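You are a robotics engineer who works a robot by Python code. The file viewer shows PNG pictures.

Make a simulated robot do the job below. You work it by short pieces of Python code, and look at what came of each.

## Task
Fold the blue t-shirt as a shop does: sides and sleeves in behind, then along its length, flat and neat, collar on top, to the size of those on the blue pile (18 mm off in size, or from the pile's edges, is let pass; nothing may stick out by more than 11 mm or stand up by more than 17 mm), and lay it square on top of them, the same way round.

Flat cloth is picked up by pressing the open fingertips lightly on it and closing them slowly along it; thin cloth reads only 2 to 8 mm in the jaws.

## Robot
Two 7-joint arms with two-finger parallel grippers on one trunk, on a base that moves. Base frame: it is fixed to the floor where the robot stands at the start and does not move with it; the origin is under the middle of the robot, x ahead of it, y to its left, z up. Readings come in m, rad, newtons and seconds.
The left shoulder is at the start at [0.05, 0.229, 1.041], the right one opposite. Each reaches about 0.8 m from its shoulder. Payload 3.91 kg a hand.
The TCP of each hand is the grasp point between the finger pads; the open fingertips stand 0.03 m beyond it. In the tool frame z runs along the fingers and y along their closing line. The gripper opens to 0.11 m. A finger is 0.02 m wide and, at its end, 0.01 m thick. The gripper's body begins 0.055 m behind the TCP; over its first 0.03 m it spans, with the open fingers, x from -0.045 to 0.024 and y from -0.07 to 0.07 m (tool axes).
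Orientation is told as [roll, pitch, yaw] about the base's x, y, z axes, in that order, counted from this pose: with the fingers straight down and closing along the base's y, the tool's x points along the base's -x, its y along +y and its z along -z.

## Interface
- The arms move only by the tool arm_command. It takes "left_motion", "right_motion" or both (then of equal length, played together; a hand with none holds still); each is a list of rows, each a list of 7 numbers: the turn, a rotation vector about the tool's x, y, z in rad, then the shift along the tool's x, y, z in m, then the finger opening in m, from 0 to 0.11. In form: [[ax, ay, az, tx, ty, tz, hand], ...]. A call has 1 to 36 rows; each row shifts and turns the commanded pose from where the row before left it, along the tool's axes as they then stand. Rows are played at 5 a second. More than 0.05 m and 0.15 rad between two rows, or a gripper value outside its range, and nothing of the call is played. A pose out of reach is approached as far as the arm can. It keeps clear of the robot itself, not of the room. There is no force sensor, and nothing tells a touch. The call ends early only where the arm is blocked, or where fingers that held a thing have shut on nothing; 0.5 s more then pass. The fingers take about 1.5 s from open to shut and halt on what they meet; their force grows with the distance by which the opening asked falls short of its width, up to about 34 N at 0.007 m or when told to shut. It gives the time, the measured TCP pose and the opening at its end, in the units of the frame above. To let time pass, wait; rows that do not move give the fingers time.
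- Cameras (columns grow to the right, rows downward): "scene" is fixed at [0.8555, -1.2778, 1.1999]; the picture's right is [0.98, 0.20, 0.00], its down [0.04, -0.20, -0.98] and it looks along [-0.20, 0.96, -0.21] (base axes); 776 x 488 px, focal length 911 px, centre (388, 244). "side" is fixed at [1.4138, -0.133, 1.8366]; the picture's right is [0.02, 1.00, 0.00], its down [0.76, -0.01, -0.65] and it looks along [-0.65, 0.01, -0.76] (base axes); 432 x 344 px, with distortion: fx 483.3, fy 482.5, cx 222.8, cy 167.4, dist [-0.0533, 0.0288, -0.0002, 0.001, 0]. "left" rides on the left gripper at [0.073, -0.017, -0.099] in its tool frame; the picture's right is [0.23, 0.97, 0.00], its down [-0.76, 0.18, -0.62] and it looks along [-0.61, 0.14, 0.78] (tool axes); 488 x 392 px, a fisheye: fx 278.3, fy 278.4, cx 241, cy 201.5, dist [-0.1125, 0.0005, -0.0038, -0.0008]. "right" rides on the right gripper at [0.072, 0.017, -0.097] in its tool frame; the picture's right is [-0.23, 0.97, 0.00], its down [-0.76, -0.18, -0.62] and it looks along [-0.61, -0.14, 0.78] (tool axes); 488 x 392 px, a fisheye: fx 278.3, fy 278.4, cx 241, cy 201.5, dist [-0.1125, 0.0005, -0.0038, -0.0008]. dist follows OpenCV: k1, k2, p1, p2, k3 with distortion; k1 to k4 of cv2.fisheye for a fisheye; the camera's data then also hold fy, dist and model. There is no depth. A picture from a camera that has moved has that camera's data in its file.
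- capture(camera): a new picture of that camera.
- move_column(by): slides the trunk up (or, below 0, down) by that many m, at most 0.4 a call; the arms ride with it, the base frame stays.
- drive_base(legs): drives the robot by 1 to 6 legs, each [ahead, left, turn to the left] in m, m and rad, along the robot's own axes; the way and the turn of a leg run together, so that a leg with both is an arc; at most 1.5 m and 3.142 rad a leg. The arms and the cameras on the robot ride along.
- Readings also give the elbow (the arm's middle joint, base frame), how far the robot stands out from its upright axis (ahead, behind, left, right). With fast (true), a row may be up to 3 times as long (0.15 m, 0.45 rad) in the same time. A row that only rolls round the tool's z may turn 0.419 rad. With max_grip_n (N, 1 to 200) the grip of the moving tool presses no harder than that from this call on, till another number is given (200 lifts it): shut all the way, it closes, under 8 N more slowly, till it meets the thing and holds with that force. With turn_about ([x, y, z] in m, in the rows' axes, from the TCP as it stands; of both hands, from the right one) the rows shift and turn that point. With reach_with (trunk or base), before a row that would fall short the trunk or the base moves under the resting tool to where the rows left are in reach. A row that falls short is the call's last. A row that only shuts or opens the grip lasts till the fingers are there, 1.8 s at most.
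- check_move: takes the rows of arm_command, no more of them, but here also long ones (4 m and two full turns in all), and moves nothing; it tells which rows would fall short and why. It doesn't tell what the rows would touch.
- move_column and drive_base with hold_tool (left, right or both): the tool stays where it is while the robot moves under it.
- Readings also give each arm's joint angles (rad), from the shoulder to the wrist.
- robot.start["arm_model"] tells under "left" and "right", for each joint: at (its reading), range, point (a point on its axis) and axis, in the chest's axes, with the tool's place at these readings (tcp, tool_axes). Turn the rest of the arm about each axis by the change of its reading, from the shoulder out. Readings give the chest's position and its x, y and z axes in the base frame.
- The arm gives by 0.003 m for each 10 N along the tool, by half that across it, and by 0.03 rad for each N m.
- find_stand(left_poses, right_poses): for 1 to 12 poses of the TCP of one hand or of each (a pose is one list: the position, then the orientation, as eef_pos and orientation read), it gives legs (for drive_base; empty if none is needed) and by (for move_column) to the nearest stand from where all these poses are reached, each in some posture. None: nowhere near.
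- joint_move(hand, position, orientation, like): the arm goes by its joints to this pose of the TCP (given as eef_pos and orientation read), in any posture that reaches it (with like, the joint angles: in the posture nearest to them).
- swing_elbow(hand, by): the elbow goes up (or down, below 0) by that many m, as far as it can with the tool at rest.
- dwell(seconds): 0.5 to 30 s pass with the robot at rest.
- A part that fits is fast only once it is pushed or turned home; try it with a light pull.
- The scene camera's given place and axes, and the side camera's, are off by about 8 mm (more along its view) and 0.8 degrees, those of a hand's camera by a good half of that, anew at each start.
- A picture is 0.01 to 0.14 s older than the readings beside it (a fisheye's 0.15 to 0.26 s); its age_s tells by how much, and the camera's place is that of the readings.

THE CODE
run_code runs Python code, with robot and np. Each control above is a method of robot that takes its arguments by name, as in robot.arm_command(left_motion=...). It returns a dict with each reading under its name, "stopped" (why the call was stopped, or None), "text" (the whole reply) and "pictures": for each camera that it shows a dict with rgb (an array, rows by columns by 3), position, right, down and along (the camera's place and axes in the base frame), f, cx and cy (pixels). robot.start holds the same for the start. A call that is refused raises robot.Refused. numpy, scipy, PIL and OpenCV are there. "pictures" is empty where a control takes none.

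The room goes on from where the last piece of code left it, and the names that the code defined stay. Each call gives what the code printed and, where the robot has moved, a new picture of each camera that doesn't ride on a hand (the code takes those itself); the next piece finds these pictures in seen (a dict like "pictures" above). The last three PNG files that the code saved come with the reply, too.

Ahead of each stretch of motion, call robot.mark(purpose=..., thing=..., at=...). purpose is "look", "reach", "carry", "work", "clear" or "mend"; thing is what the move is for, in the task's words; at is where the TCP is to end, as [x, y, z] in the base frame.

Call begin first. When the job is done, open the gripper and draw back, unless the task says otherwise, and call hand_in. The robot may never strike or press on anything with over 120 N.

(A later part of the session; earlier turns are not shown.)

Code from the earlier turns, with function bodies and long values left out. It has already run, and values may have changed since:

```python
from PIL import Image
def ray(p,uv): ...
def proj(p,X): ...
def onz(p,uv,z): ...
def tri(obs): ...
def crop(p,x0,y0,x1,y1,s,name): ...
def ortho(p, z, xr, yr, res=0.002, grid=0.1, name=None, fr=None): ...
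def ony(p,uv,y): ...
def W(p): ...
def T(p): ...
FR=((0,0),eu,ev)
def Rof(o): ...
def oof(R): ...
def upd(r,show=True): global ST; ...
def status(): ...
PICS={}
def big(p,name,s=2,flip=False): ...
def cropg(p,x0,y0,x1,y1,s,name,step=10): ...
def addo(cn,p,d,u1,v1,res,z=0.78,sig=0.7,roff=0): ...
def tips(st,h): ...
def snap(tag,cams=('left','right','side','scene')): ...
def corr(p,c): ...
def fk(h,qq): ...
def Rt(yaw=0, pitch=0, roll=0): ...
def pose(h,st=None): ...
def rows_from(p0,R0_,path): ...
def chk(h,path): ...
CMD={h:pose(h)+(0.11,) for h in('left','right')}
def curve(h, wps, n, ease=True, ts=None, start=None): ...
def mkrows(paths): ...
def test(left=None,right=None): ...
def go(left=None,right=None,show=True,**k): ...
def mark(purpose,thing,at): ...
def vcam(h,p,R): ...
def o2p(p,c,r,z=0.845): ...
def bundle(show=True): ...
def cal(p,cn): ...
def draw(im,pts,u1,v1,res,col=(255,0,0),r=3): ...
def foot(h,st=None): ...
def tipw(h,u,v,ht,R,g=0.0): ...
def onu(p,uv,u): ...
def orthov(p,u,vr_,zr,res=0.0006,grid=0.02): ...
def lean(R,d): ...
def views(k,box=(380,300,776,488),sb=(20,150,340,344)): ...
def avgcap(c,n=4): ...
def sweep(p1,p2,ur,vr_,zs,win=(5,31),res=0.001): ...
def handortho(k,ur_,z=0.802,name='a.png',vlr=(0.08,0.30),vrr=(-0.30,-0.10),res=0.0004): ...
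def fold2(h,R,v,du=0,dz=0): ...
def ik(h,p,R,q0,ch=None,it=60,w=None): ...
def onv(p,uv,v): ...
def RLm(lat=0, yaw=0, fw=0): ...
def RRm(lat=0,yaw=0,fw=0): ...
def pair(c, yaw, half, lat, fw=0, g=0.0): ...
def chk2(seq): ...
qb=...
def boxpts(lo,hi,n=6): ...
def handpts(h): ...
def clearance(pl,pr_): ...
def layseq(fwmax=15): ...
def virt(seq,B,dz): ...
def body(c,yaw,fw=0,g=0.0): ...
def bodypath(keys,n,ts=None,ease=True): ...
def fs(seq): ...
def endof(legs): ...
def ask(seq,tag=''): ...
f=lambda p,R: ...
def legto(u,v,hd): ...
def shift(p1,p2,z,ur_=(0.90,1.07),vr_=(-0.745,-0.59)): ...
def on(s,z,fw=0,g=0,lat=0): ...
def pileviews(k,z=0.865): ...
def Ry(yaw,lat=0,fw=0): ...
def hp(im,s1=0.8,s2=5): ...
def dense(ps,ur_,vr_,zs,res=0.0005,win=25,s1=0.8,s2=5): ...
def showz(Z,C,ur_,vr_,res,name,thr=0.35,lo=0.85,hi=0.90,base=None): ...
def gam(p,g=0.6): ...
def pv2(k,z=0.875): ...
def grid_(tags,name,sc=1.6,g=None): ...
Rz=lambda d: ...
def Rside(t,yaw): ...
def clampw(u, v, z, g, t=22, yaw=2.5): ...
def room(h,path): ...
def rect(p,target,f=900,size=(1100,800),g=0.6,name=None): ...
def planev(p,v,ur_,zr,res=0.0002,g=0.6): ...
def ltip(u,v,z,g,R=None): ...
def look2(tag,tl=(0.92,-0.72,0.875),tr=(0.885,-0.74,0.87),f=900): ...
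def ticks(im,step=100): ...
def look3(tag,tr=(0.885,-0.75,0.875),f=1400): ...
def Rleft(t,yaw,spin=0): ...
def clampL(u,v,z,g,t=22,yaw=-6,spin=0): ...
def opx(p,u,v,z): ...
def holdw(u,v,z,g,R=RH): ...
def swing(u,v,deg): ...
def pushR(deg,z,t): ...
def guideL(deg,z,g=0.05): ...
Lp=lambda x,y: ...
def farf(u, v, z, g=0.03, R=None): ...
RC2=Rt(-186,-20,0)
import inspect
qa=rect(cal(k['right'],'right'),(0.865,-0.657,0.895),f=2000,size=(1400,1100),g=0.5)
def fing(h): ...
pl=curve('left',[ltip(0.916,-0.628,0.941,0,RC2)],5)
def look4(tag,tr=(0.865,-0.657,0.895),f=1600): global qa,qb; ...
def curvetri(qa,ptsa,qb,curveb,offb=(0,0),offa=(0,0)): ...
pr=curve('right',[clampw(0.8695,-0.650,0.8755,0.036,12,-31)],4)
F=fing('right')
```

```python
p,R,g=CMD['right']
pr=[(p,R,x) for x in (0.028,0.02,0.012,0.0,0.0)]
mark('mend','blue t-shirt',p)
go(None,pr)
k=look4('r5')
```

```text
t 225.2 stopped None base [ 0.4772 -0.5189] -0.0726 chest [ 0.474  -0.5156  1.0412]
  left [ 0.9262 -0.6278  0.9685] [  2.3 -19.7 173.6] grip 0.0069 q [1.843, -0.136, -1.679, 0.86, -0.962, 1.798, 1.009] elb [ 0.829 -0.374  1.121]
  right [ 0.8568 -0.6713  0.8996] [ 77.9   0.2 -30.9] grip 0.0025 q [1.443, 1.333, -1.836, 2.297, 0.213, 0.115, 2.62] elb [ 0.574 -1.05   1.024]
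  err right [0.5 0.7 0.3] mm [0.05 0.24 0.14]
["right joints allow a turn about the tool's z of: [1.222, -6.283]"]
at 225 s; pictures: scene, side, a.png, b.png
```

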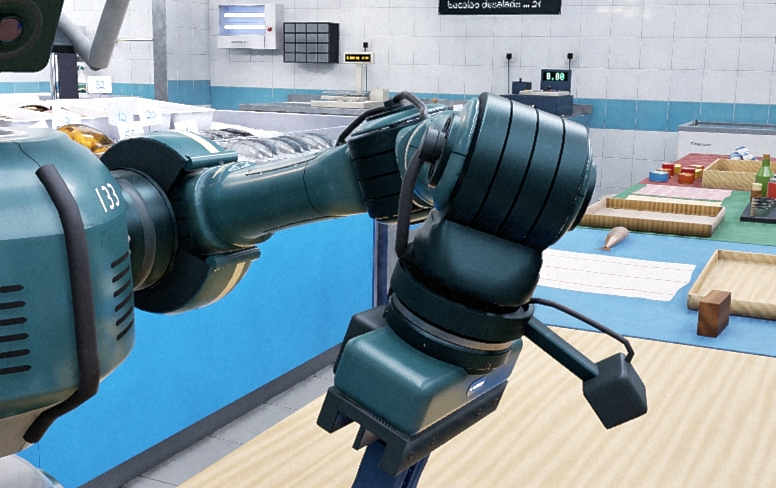

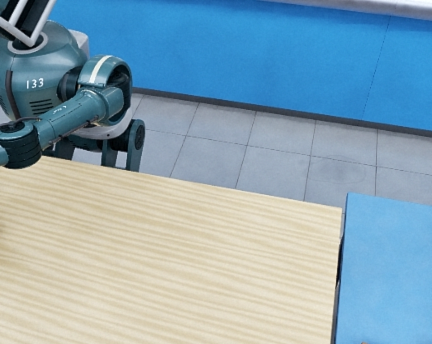

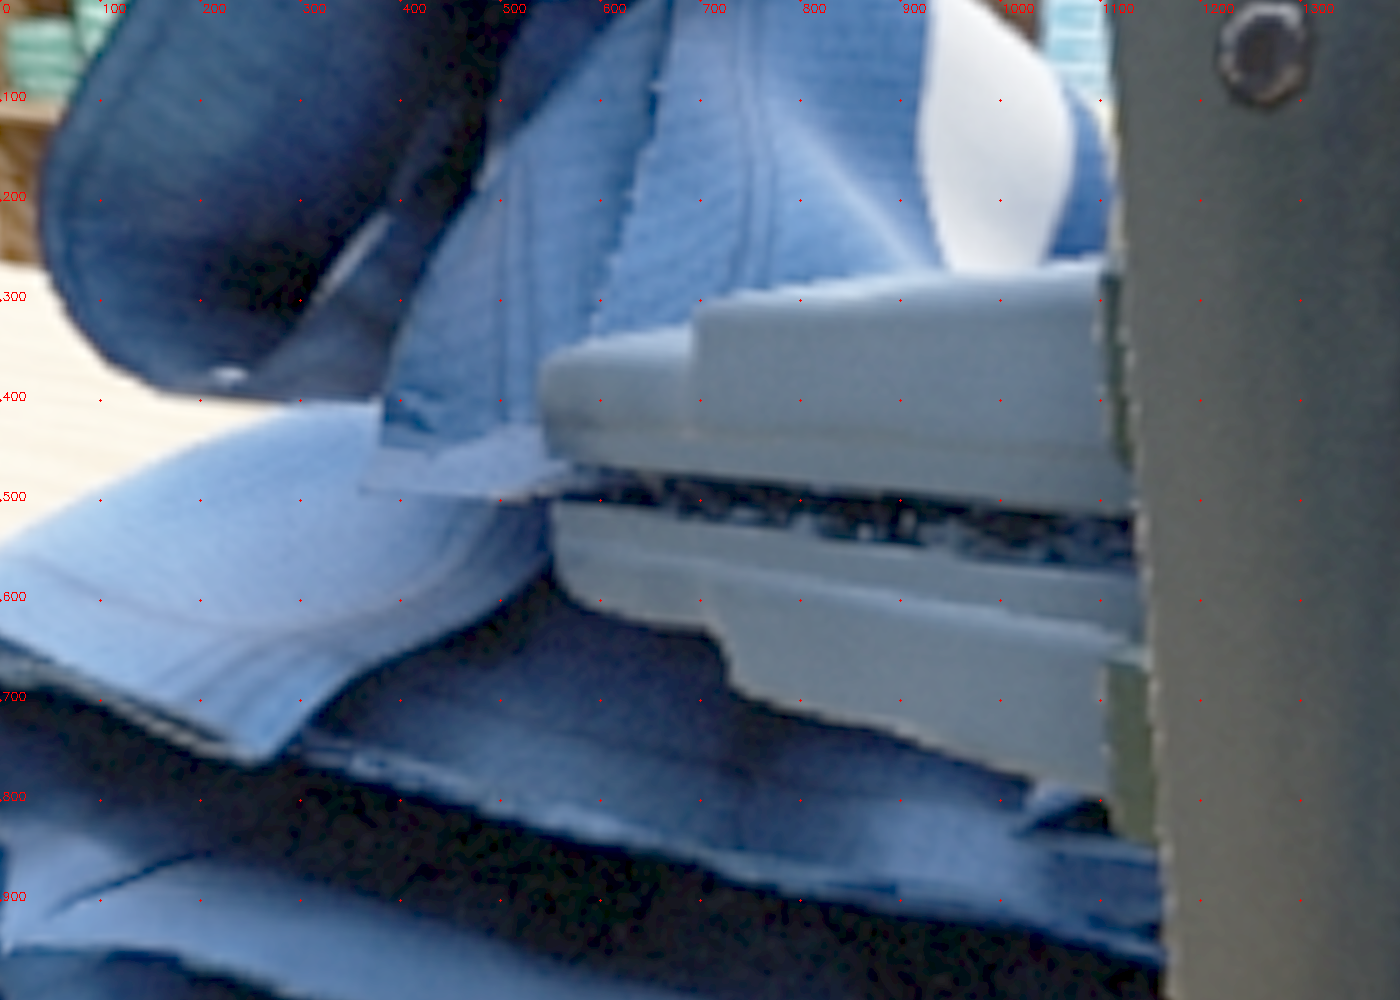

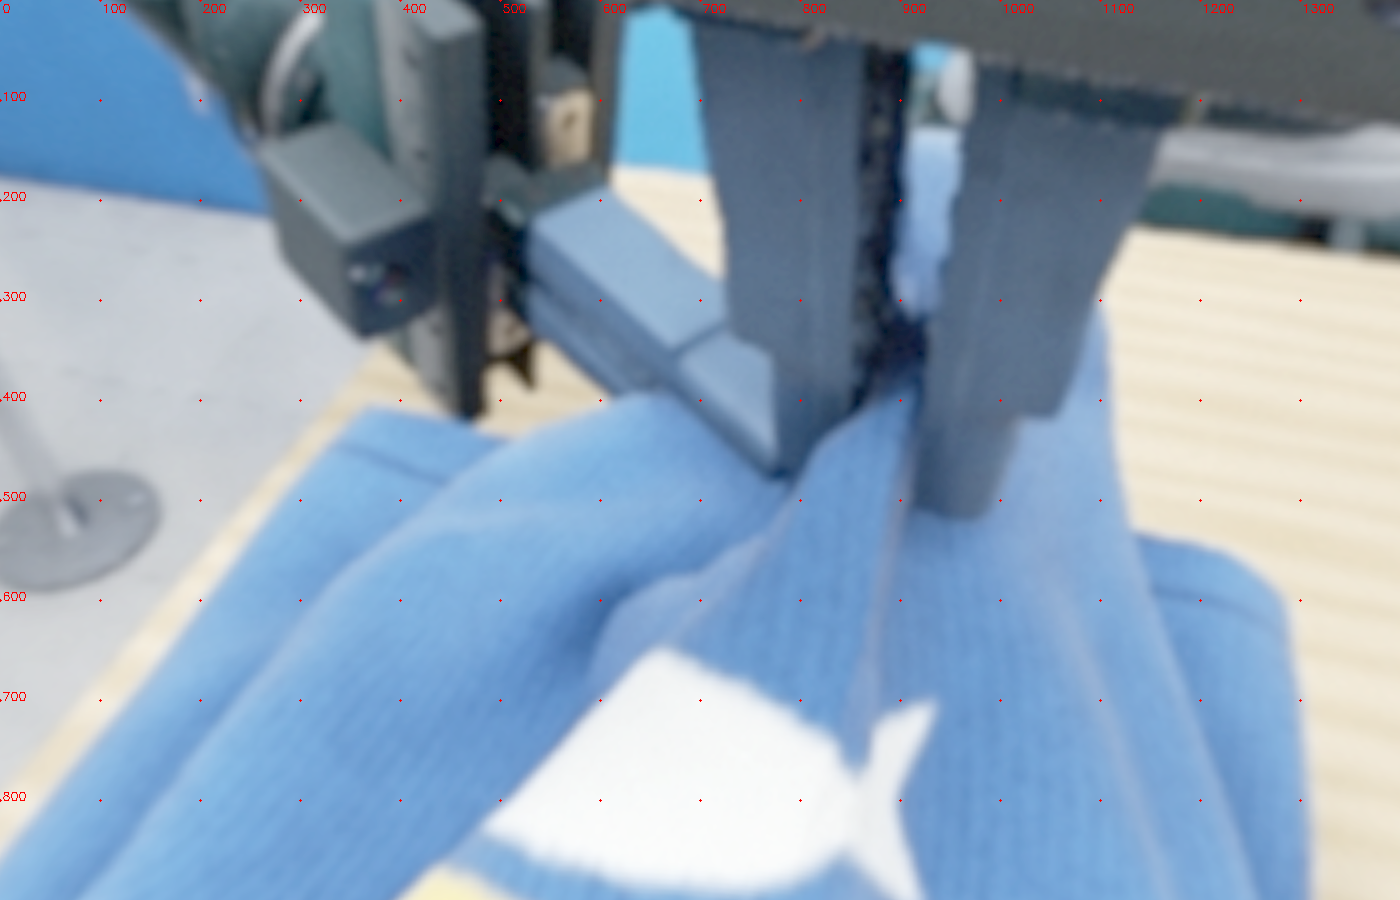

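```python
p,R=pose('right');n=R[:,1]
d=T(qa['position']+ray(qa,np.array([360.,488.]))[0])-T(qa['position']);c=T(qa['position'])
for dz in(0,-0.002,0.002):
    t=((p+np.array([0,0,dz])-c)@n)/(d@n);print('neck tip',(c+t*d).round(4))
q=rect(cal(k['right'],'right'),(0.88,-0.62,0.91),f=800,size=(1400,1000),g=0.5);Image.fromarray(ticks(q['rgb'])).save('a.png')
q2=rect(cal(k['left'],'left'),(0.92,-0.64,0.88),f=520,size=(1400,1000),g=0.55);Image.fromarray(ticks(q2['rgb'])).save('b.png')
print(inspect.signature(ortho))
```

```text
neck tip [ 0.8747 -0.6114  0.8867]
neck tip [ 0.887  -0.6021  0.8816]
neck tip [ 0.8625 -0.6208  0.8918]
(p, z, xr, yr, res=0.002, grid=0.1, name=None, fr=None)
at 225 s; pictures: a.png, b.png
```

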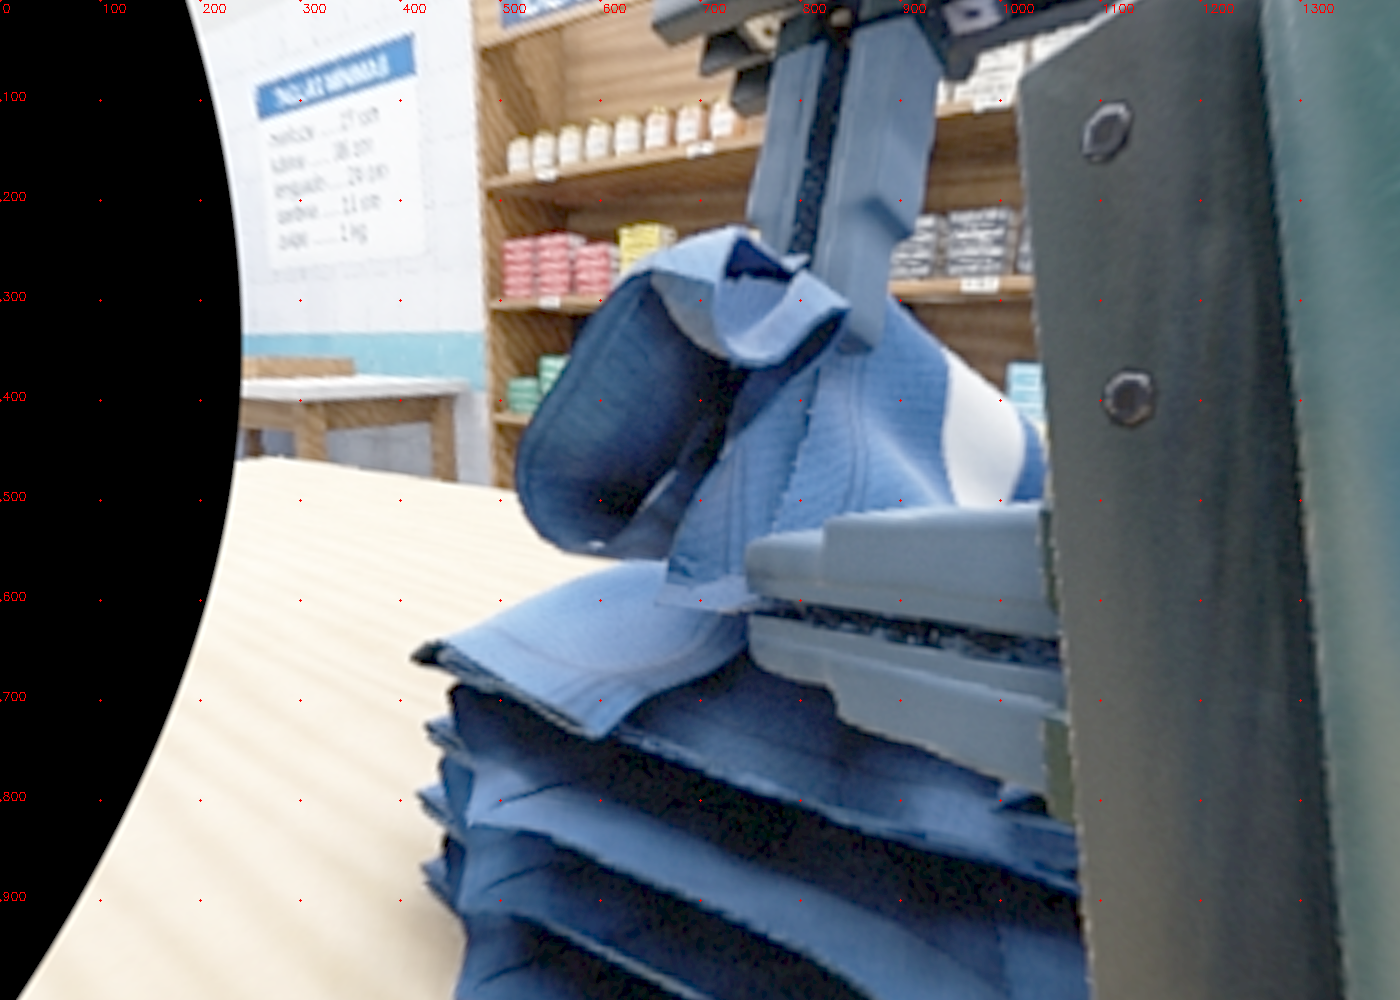

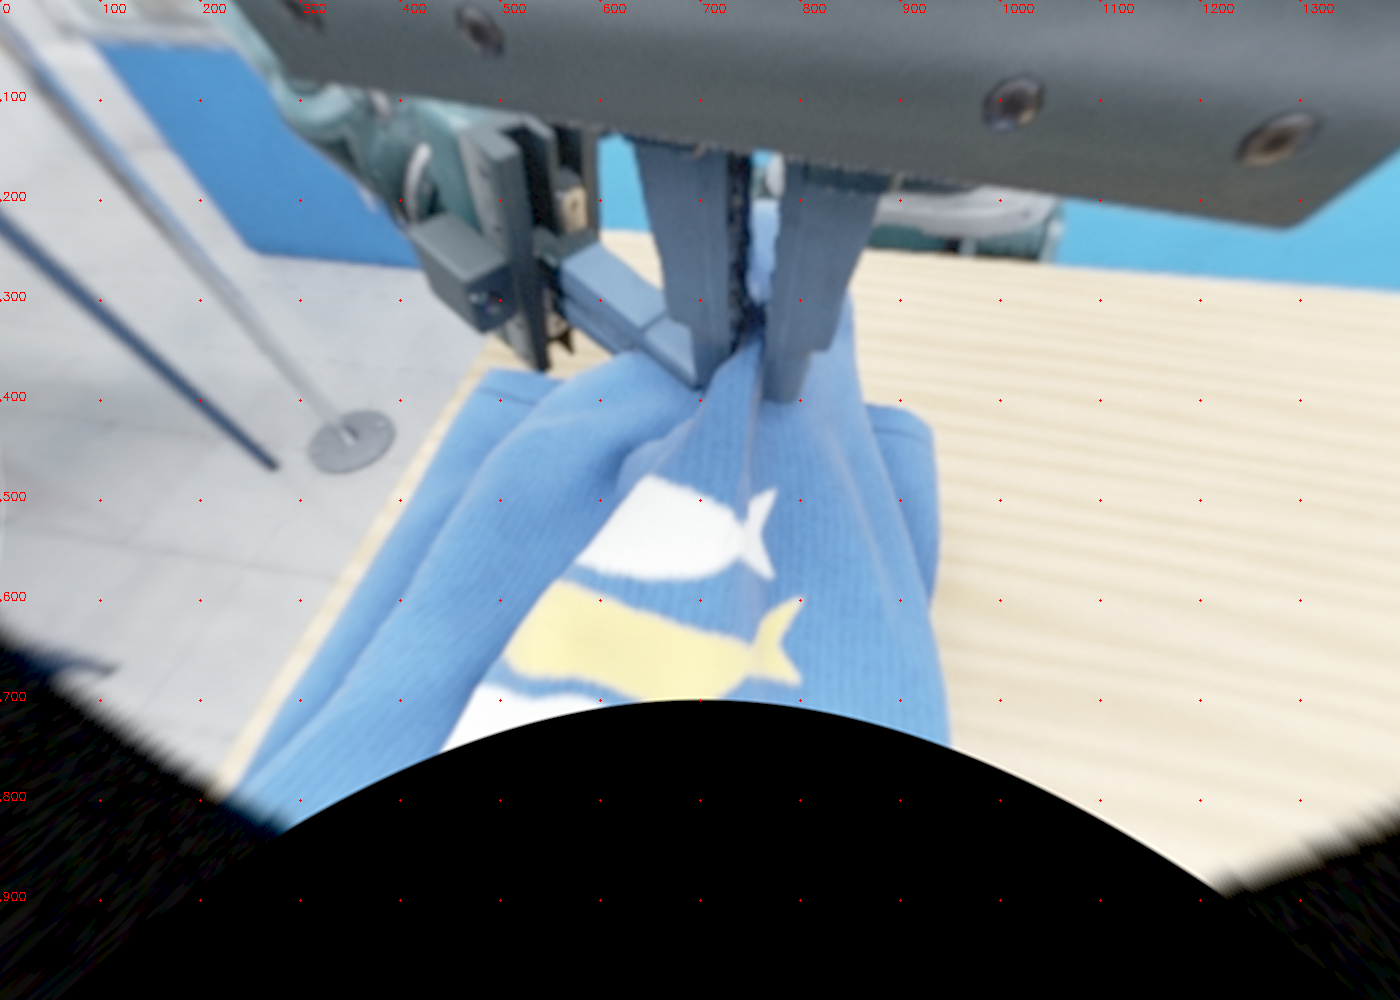

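```python
for nm,uv in dict(necktipL=(735,228),sh=(640,268),mid=(560,365),left=(517,480),bot=(575,550),flapend=(660,558),hemL=(412,657),hemtip=(598,737),hemtop=(620,562)).items():
    print(nm,[np.round(onu(q,np.array(uv,float),u),3).ravel() for u in(0.85,0.865,0.88,0.895)])
for uv in[(850,300),(857,350),(868,400),(895,470),(918,540),(932,610),(950,740),(935,450),(940,520)]:
    print(uv,[np.round(T(onz(q2,np.array(uv,float),z)),3).ravel() for z in(0.865,0.88,0.895,0.91)])
```

```text
necktipL [array([ 0.85 , -0.647,  0.961]), array([ 0.865, -0.638,  0.963]), array([ 0.88 , -0.628,  0.965]), array([ 0.895, -0.619,  0.968])]
sh [array([ 0.85 , -0.628,  0.956]), array([ 0.865, -0.616,  0.957]), array([ 0.88 , -0.604,  0.959]), array([ 0.895, -0.593,  0.961])]
mid [array([ 0.85 , -0.609,  0.939]), array([ 0.865, -0.594,  0.939]), array([ 0.88 , -0.58 ,  0.938]), array([ 0.895, -0.566,  0.938])]
left [array([ 0.85 , -0.596,  0.916]), array([ 0.865, -0.58 ,  0.913]), array([ 0.88 , -0.564,  0.909]), array([ 0.895, -0.548,  0.905])]
bot [array([ 0.85 , -0.611,  0.904]), array([ 0.865, -0.597,  0.899]), array([ 0.88 , -0.583,  0.893]), array([ 0.895, -0.569,  0.888])]
flapend [array([ 0.85 , -0.632,  0.906]), array([ 0.865, -0.62 ,  0.9  ]), array([ 0.88 , -0.609,  0.895]), array([ 0.895, -0.598,  0.89 ])]
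hemL [array([ 0.85 , -0.558,  0.87 ]), array([ 0.865, -0.536,  0.86 ]), array([ 0.88 , -0.515,  0.85 ]), array([ 0.895, -0.493,  0.84 ])]
hemtip [array([ 0.85 , -0.616,  0.866]), array([ 0.865, -0.602,  0.856]), array([ 0.88 , -0.589,  0.846]), array([ 0.895, -0.575,  0.835])]
hemtop [array([ 0.85 , -0.622,  0.903]), array([ 0.865, -0.61 ,  0.898]), array([ 0.88 , -0.597,  0.893]), array([ 0.895, -0.585,  0.887])]
(850, 300) [array([ 0.766, -0.583,  0.865]), array([ 0.789, -0.587,  0.88 ]), array([ 0.811, -0.59 ,  0.895]), array([ 0.834, -0.593,  0.91 ])]
(857, 350) [array([ 0.807, -0.58 ,  0.865]), array([ 0.826, -0.583,  0.88 ]), array([ 0.845, -0.587,  0.895]), array([ 0.865, -0.591,  0.91 ])]
(868, 400) [array([ 0.842, -0.575,  0.865]), array([ 0.858, -0.579,  0.88 ]), array([ 0.874, -0.583,  0.895]), array([ 0.89 , -0.587,  0.91 ])]
(895, 470) [array([ 0.881, -0.564,  0.865]), array([ 0.894, -0.569,  0.88 ]), array([ 0.907, -0.574,  0.895]), array([ 0.919, -0.579,  0.91 ])]
(918, 540) [array([ 0.914, -0.557,  0.865]), array([ 0.924, -0.563,  0.88 ]), array([ 0.934, -0.568,  0.895]), array([ 0.944, -0.574,  0.91 ])]
(932, 610) [array([ 0.942, -0.554,  0.865]), array([ 0.95, -0.56,  0.88]), array([ 0.957, -0.566,  0.895]), array([ 0.964, -0.572,  0.91 ])]
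(950, 740) [array([ 0.984, -0.552,  0.865]), array([ 0.988, -0.558,  0.88 ]), array([ 0.992, -0.564,  0.895]), array([ 0.995, -0.57 ,  0.91 ])]
(935, 450) [array([ 0.867, -0.547,  0.865]), array([ 0.881, -0.553,  0.88 ]), array([ 0.895, -0.56 ,  0.895]), array([ 0.909, -0.567,  0.91 ])]
(940, 520) [array([ 0.904, -0.548,  0.865]), array([ 0.914, -0.554,  0.88 ]), array([ 0.925, -0.561,  0.895]), array([ 0.936, -0.567,  0.91 ])]
at 225 s; pictures: none, as the robot has not moved
```

```python
p0,R0_,g0=CMD['right']
print(p0, p0+0.03*R0_[:,2])
def rgrip(du,dv,dz,R=None,g=0.0):
    R=R0_ if R is None else R
    tip=p0+0.03*R0_[:,2]+np.array([du,dv,dz])
    return (tip-0.03*R[:,2],R,g)
pl=curve('left',[ltip(0.907,-0.630,0.915,0,Rt(-186,-11,0)),ltip(0.898,-0.629,0.892,0,Rt(-186,-2,0))],10)
pr=curve('right',[rgrip(-0.010,-0.018,0.002),rgrip(-0.018,-0.029,0.003)],10)
print(test(pl,pr),clearance(pl,pr))
print([round(float(np.linalg.norm((a[0]+0.03*a[1][:,2])-(b[0]+0.03*b[1][:,2]))),4) for a,b in zip([CMD['left']]+pl,[CMD['right']]+pr)])
```

```text
[ 0.85631399 -0.67194521  0.89934401] [ 0.87142748 -0.64679213  0.89310666]
every row is in reach [0.022, 0.02, 0.02, 0.02, 0.021, 0.022, 0.02, 0.02, 0.02, 0.019]
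[0.0681, 0.0664, 0.0632, 0.0604, 0.0585, 0.0577, 0.0579, 0.0591, 0.0611, 0.0635, 0.0648]
at 225 s; pictures: scene, side
```

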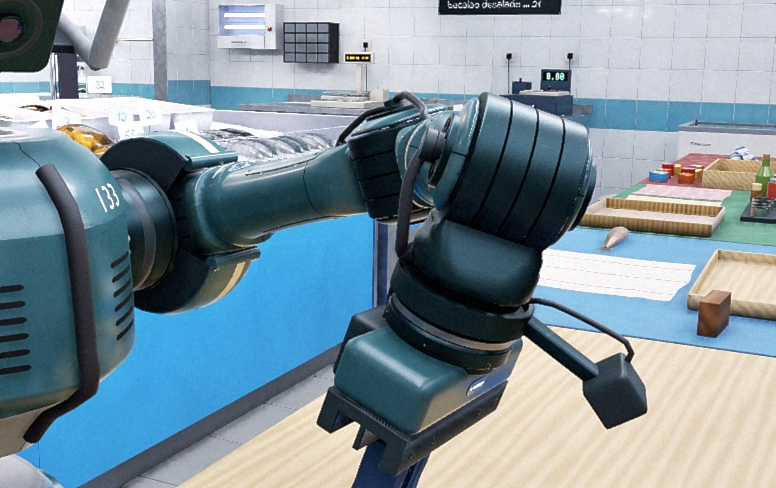

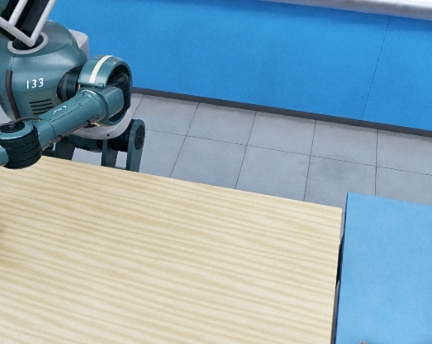

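```python
pr=curve('right',[rgrip(-0.010,-0.017,0.008),rgrip(-0.017,-0.028,0.011)],10)
print(test(pl,pr),clearance(pl,pr))
mark('mend','blue t-shirt',pr[-1][0])
go(pl,pr)
def look5(tag,tr=(0.88,-0.66,0.89),f=900,trl=(0.91,-0.66,0.875),fl=600):
    global qa,qb
    k=snap(tag,()); k['left']=avgcap('left'); k['right']=avgcap('right')
    qa=rect(cal(k['right'],'right'),tr,f=f,size=(1400,1000),g=0.5);Image.fromarray(ticks(qa['rgb'])).save('a.png')
    qb=rect(cal(k['left'],'left'),trl,f=fl,size=(1400,1000),g=0.55);Image.fromarray(ticks(qb['rgb'])).save('b.png')
    k['qa']=qa;k['qb']=qb
    return k
k=look5('r6')
```

```text
every row is in reach [0.022, 0.02, 0.021, 0.02, 0.022, 0.021, 0.02, 0.021, 0.018, 0.018]
t 227.6 stopped None base [ 0.4772 -0.5189] -0.0726 chest [ 0.474  -0.5155  1.0412]
  left [ 0.8988 -0.629   0.9215] [  0.3  -2.  173.8] grip 0.0069 q [1.897, -0.017, -1.761, 1.347, -1.171, 1.468, 1.278] elb [ 0.833 -0.339  1.137]
  right [ 0.8402 -0.6998  0.9106] [ 77.9   0.2 -30.8] grip 0.0025 q [1.679, 1.463, -2.051, 2.328, 0.026, 0.215, 2.813] elb [ 0.535 -1.057  1.038]
  err left [-0.2  0.  -0.5] mm [-0.08  0.02 -0.19]
  err right [0.9 0.2 0.3] mm [0.02 0.19 0.2 ]
["left joints allow a turn about the tool's z of: [4.189, -2.094]", "right joints allow a turn about the tool's z of: [0.524, -6.283]"]
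at 228 s; pictures: scene, side, a.png, b.png
```

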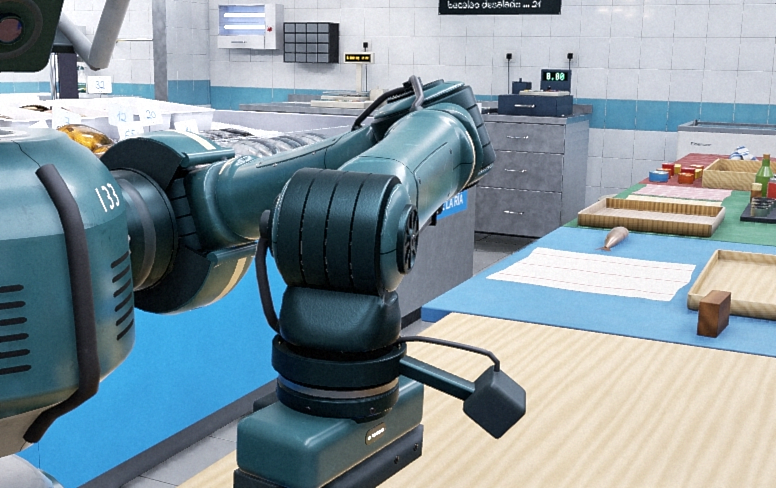

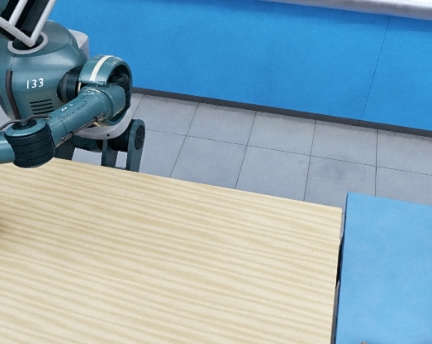

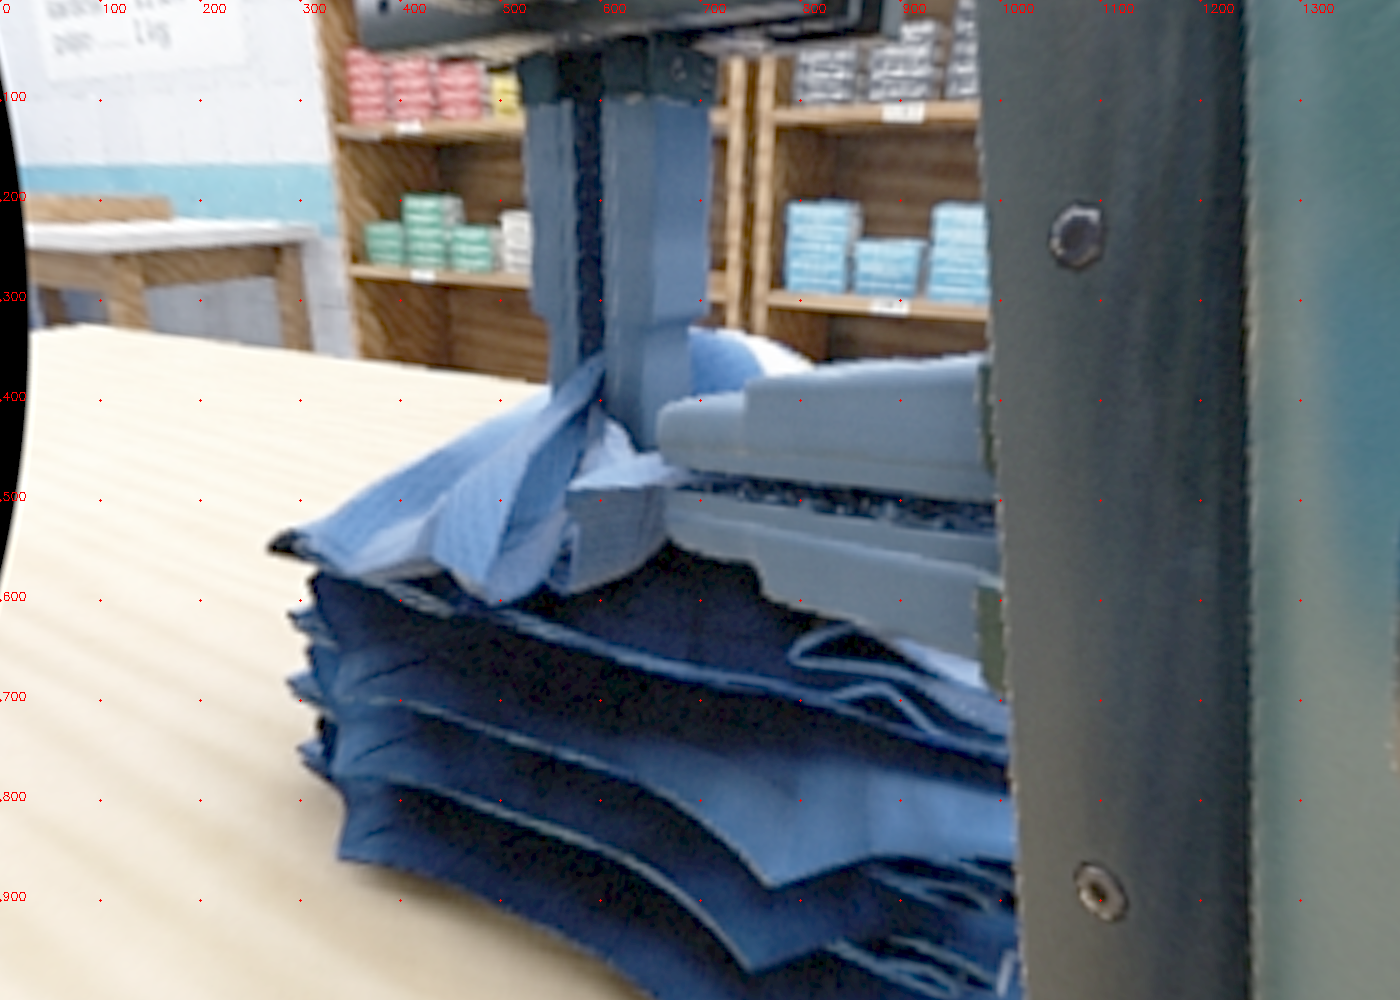

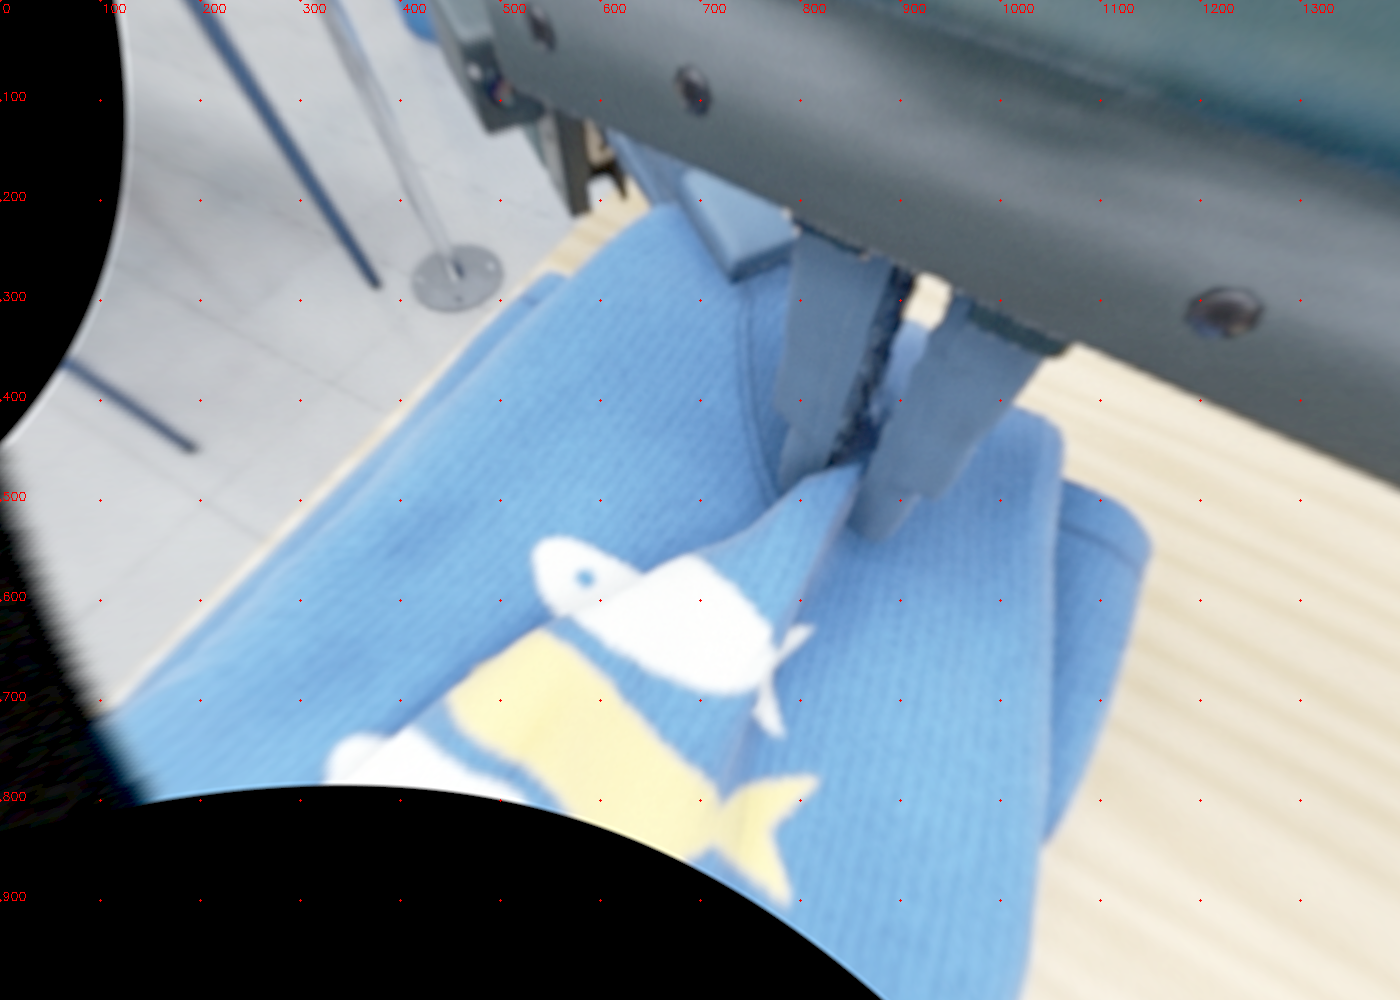

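```python
for nm,uv in dict(Lfold=(1062,445),Lfold2=(1054,650),Lfold3=(1040,850),hemL=(1150,548),hemL2=(1110,700),Rf=(570,272),Rf2=(400,430),Rf3=(200,640),hemR=(548,275),hemR2=(300,500),nose=(535,560),tail1=(812,628),tail2=(782,735),ytail1=(818,778),ytail2=(790,903)).items():
    print(nm,[np.round(T(onz(qb,np.array(uv,float),z)),3).ravel() for z in(0.865,0.875,0.885,0.895)])
print(list(PICS.keys()))
```

```text
Lfold [array([ 0.835, -0.578,  0.865]), array([ 0.845, -0.581,  0.875]), array([ 0.854, -0.584,  0.885]), array([ 0.863, -0.587,  0.895])]
Lfold2 [array([ 0.898, -0.564,  0.865]), array([ 0.903, -0.568,  0.875]), array([ 0.908, -0.572,  0.885]), array([ 0.913, -0.576,  0.895])]
Lfold3 [array([ 0.943, -0.555,  0.865]), array([ 0.945, -0.559,  0.875]), array([ 0.947, -0.564,  0.885]), array([ 0.949, -0.568,  0.895])]
hemL [array([ 0.857, -0.548,  0.865]), array([ 0.865, -0.553,  0.875]), array([ 0.872, -0.558,  0.885]), array([ 0.88 , -0.563,  0.895])]
hemL2 [array([ 0.903, -0.549,  0.865]), array([ 0.908, -0.554,  0.875]), array([ 0.913, -0.559,  0.885]), array([ 0.917, -0.563,  0.895])]
Rf [array([ 0.85 , -0.748,  0.865]), array([ 0.858, -0.74 ,  0.875]), array([ 0.866, -0.732,  0.885]), array([ 0.874, -0.723,  0.895])]
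Rf2 [array([ 0.93 , -0.753,  0.865]), array([ 0.933, -0.745,  0.875]), array([ 0.936, -0.736,  0.885]), array([ 0.939, -0.728,  0.895])]
Rf3 [array([ 1.004, -0.753,  0.865]), array([ 1.002, -0.744,  0.875]), array([ 1.   , -0.736,  0.885]), array([ 0.998, -0.727,  0.895])]
hemR [array([ 0.855, -0.754,  0.865]), array([ 0.862, -0.745,  0.875]), array([ 0.87 , -0.737,  0.885]), array([ 0.878, -0.728,  0.895])]
hemR2 [array([ 0.962, -0.761,  0.865]), array([ 0.963, -0.752,  0.875]), array([ 0.964, -0.743,  0.885]), array([ 0.965, -0.734,  0.895])]
nose [array([ 0.944, -0.692,  0.865]), array([ 0.946, -0.688,  0.875]), array([ 0.948, -0.683,  0.885]), array([ 0.95 , -0.679,  0.895])]
tail1 [array([ 0.923, -0.619,  0.865]), array([ 0.927, -0.619,  0.875]), array([ 0.93 , -0.62 ,  0.885]), array([ 0.933, -0.62 ,  0.895])]
tail2 [array([ 0.95 , -0.614,  0.865]), array([ 0.952, -0.615,  0.875]), array([ 0.953, -0.616,  0.885]), array([ 0.955, -0.616,  0.895])]
ytail1 [array([ 0.954, -0.603,  0.865]), array([ 0.956, -0.604,  0.875]), array([ 0.957, -0.606,  0.885]), array([ 0.958, -0.607,  0.895])]
ytail2 [array([ 0.979, -0.598,  0.865]), array([ 0.979, -0.6  ,  0.875]), array([ 0.979, -0.602,  0.885]), array([ 0.978, -0.603,  0.895])]
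['start', 'stand', 'pile', 'pre1', 'press1', 'pinch1', 'lift1', 'lay1', 'rel1', 'pre2', 'pre2b', 'pinch2', 'lift2', 'lay2', 'rel2', 'pre3', 'pinch3', 'pinch3b', 'lift3a', 'hang', 'atpile', 'atpile2', 'lay3a', 'lay3b', 'rel3', 'chk1', 'side1', 'push1', 'chk2', 'c3', 'm2pre', 'm2scoop', 'm2b', 'm2c', 'm2d', 'm2e', 'm2f', 'm2g', 'm2h', 'm2i', 'm2j', 'm2k', 'm2l', 'm2m', 'm2n', 'm2o', 'm2p', 'm2q', 'm2r', 'm2s', 'm2t', 'm2u', 'm2v', 'm2w', 'm2x', 'm2y', 'r0', 'r1', 'r2', 'r3', 'r4', 'r5', 'r6']
at 228 s; pictures: none, as the robot has not moved
```

```python
for t in['chk1','chk2','c3','rel3','pre3','pile']:
    print(t,[(c,T(PICS[t][c]['position']).round(3)) for c in PICS[t] if c in('left','right')])
ims=[]
for t,c in[('chk1','left'),('chk2','left'),('chk2','right')]:
    try:
        im=ortho(cal(PICS[t][c],c),0.875,(0.80,1.10),(-0.80,-0.50),0.0005,0.05,None,FR)
        ims.append(np.array(im) if not isinstance(im,np.ndarray) else im)
    except Exception as e: print(t,c,e)
print([i.shape for i in ims])
Image.fromarray(np.hstack(ims)).save('a.png')
```

```text
chk1 [('left', array([ 0.922, -0.499,  1.099])), ('right', array([ 0.93 , -0.724,  1.098]))]
chk2 [('left', array([ 0.891, -0.49 ,  1.085])), ('right', array([ 0.894, -0.806,  1.084]))]
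c3 [('left', array([ 0.891, -0.49 ,  1.085])), ('right', array([ 0.894, -0.806,  1.084]))]
rel3 [('left', array([ 1.024, -0.504,  1.086])), ('right', array([ 1.05 , -0.676,  1.1  ]))]
pre3 [('left', array([1.056, 0.015, 0.956])), ('right', array([ 0.89 , -0.02 ,  0.962]))]
pile [('right', array([ 0.76 , -0.506,  1.106]))]
[(601, 601, 3), (601, 601, 3), (601, 601, 3)]
at 228 s; pictures: a.png
```

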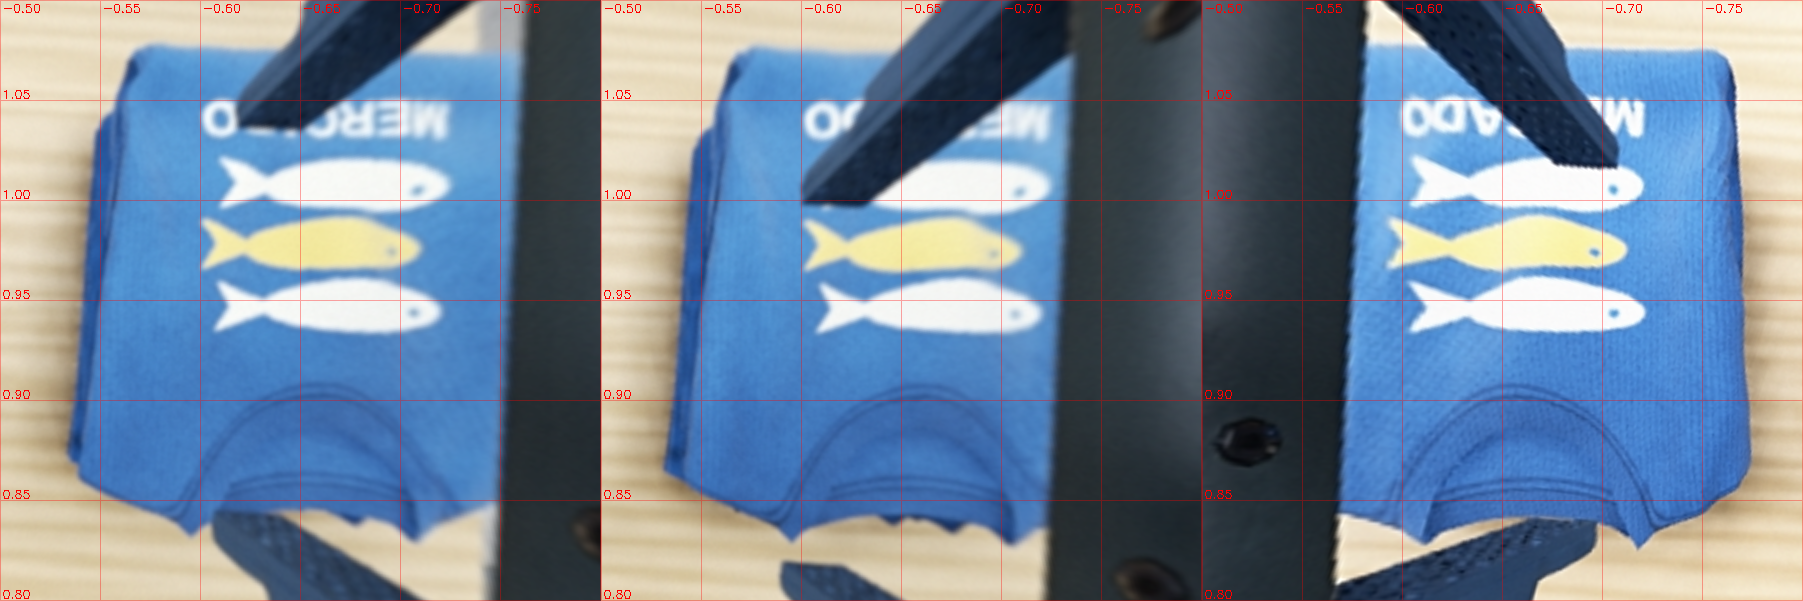

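```python
pl=curve('left',[ltip(0.897,-0.615,0.895,0,Rt(-186,-2,0)),ltip(0.896,-0.602,0.888,0,Rt(-186,-2,0))],7)
pr=curve('right',[rgrip(-0.015,-0.018,0.009),rgrip(-0.013,-0.008,0.004)],7)
print(test(pl,pr),clearance(pl,pr))
print([round(float(np.linalg.norm((a[0]+0.03*a[1][:,2])-(b[0]+0.03*b[1][:,2]))),4) for a,b in zip([CMD['left']]+pl,[CMD['right']]+pr)])
mark('mend','blue t-shirt',pl[-1][0])
go(pl,pr)
k=look5('r7')
```

```text
every row is in reach [0.017, 0.016, 0.015, 0.014, 0.014, 0.013, 0.013]
[0.0644, 0.0642, 0.0642, 0.0643, 0.0645, 0.0648, 0.0652, 0.0654]
t 229.4 stopped None base [ 0.4772 -0.5189] -0.0726 chest [ 0.474  -0.5155  1.0413]
  left [ 0.8969 -0.6018  0.9183] [  0.3  -2.  173.8] grip 0.0069 q [1.902, 0.072, -1.768, 1.456, -1.183, 1.45, 1.292] elb [ 0.835 -0.31   1.139]
  right [ 0.8439 -0.6791  0.904 ] [ 77.9   0.3 -30.8] grip 0.0025 q [1.517, 1.389, -1.913, 2.335, 0.182, 0.134, 2.649] elb [ 0.557 -1.054  1.031]
  err left [-0.1  0.2  0.3] mm [-0.08  0.02 -0.19]
  err right [0.6 0.9 0.7] mm [0.08 0.29 0.2 ]
["left joints allow a turn about the tool's z of: [4.363, -2.269]", "right joints allow a turn about the tool's z of: [1.222, -6.283]"]
at 230 s; pictures: scene, side, a.png, b.png
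```

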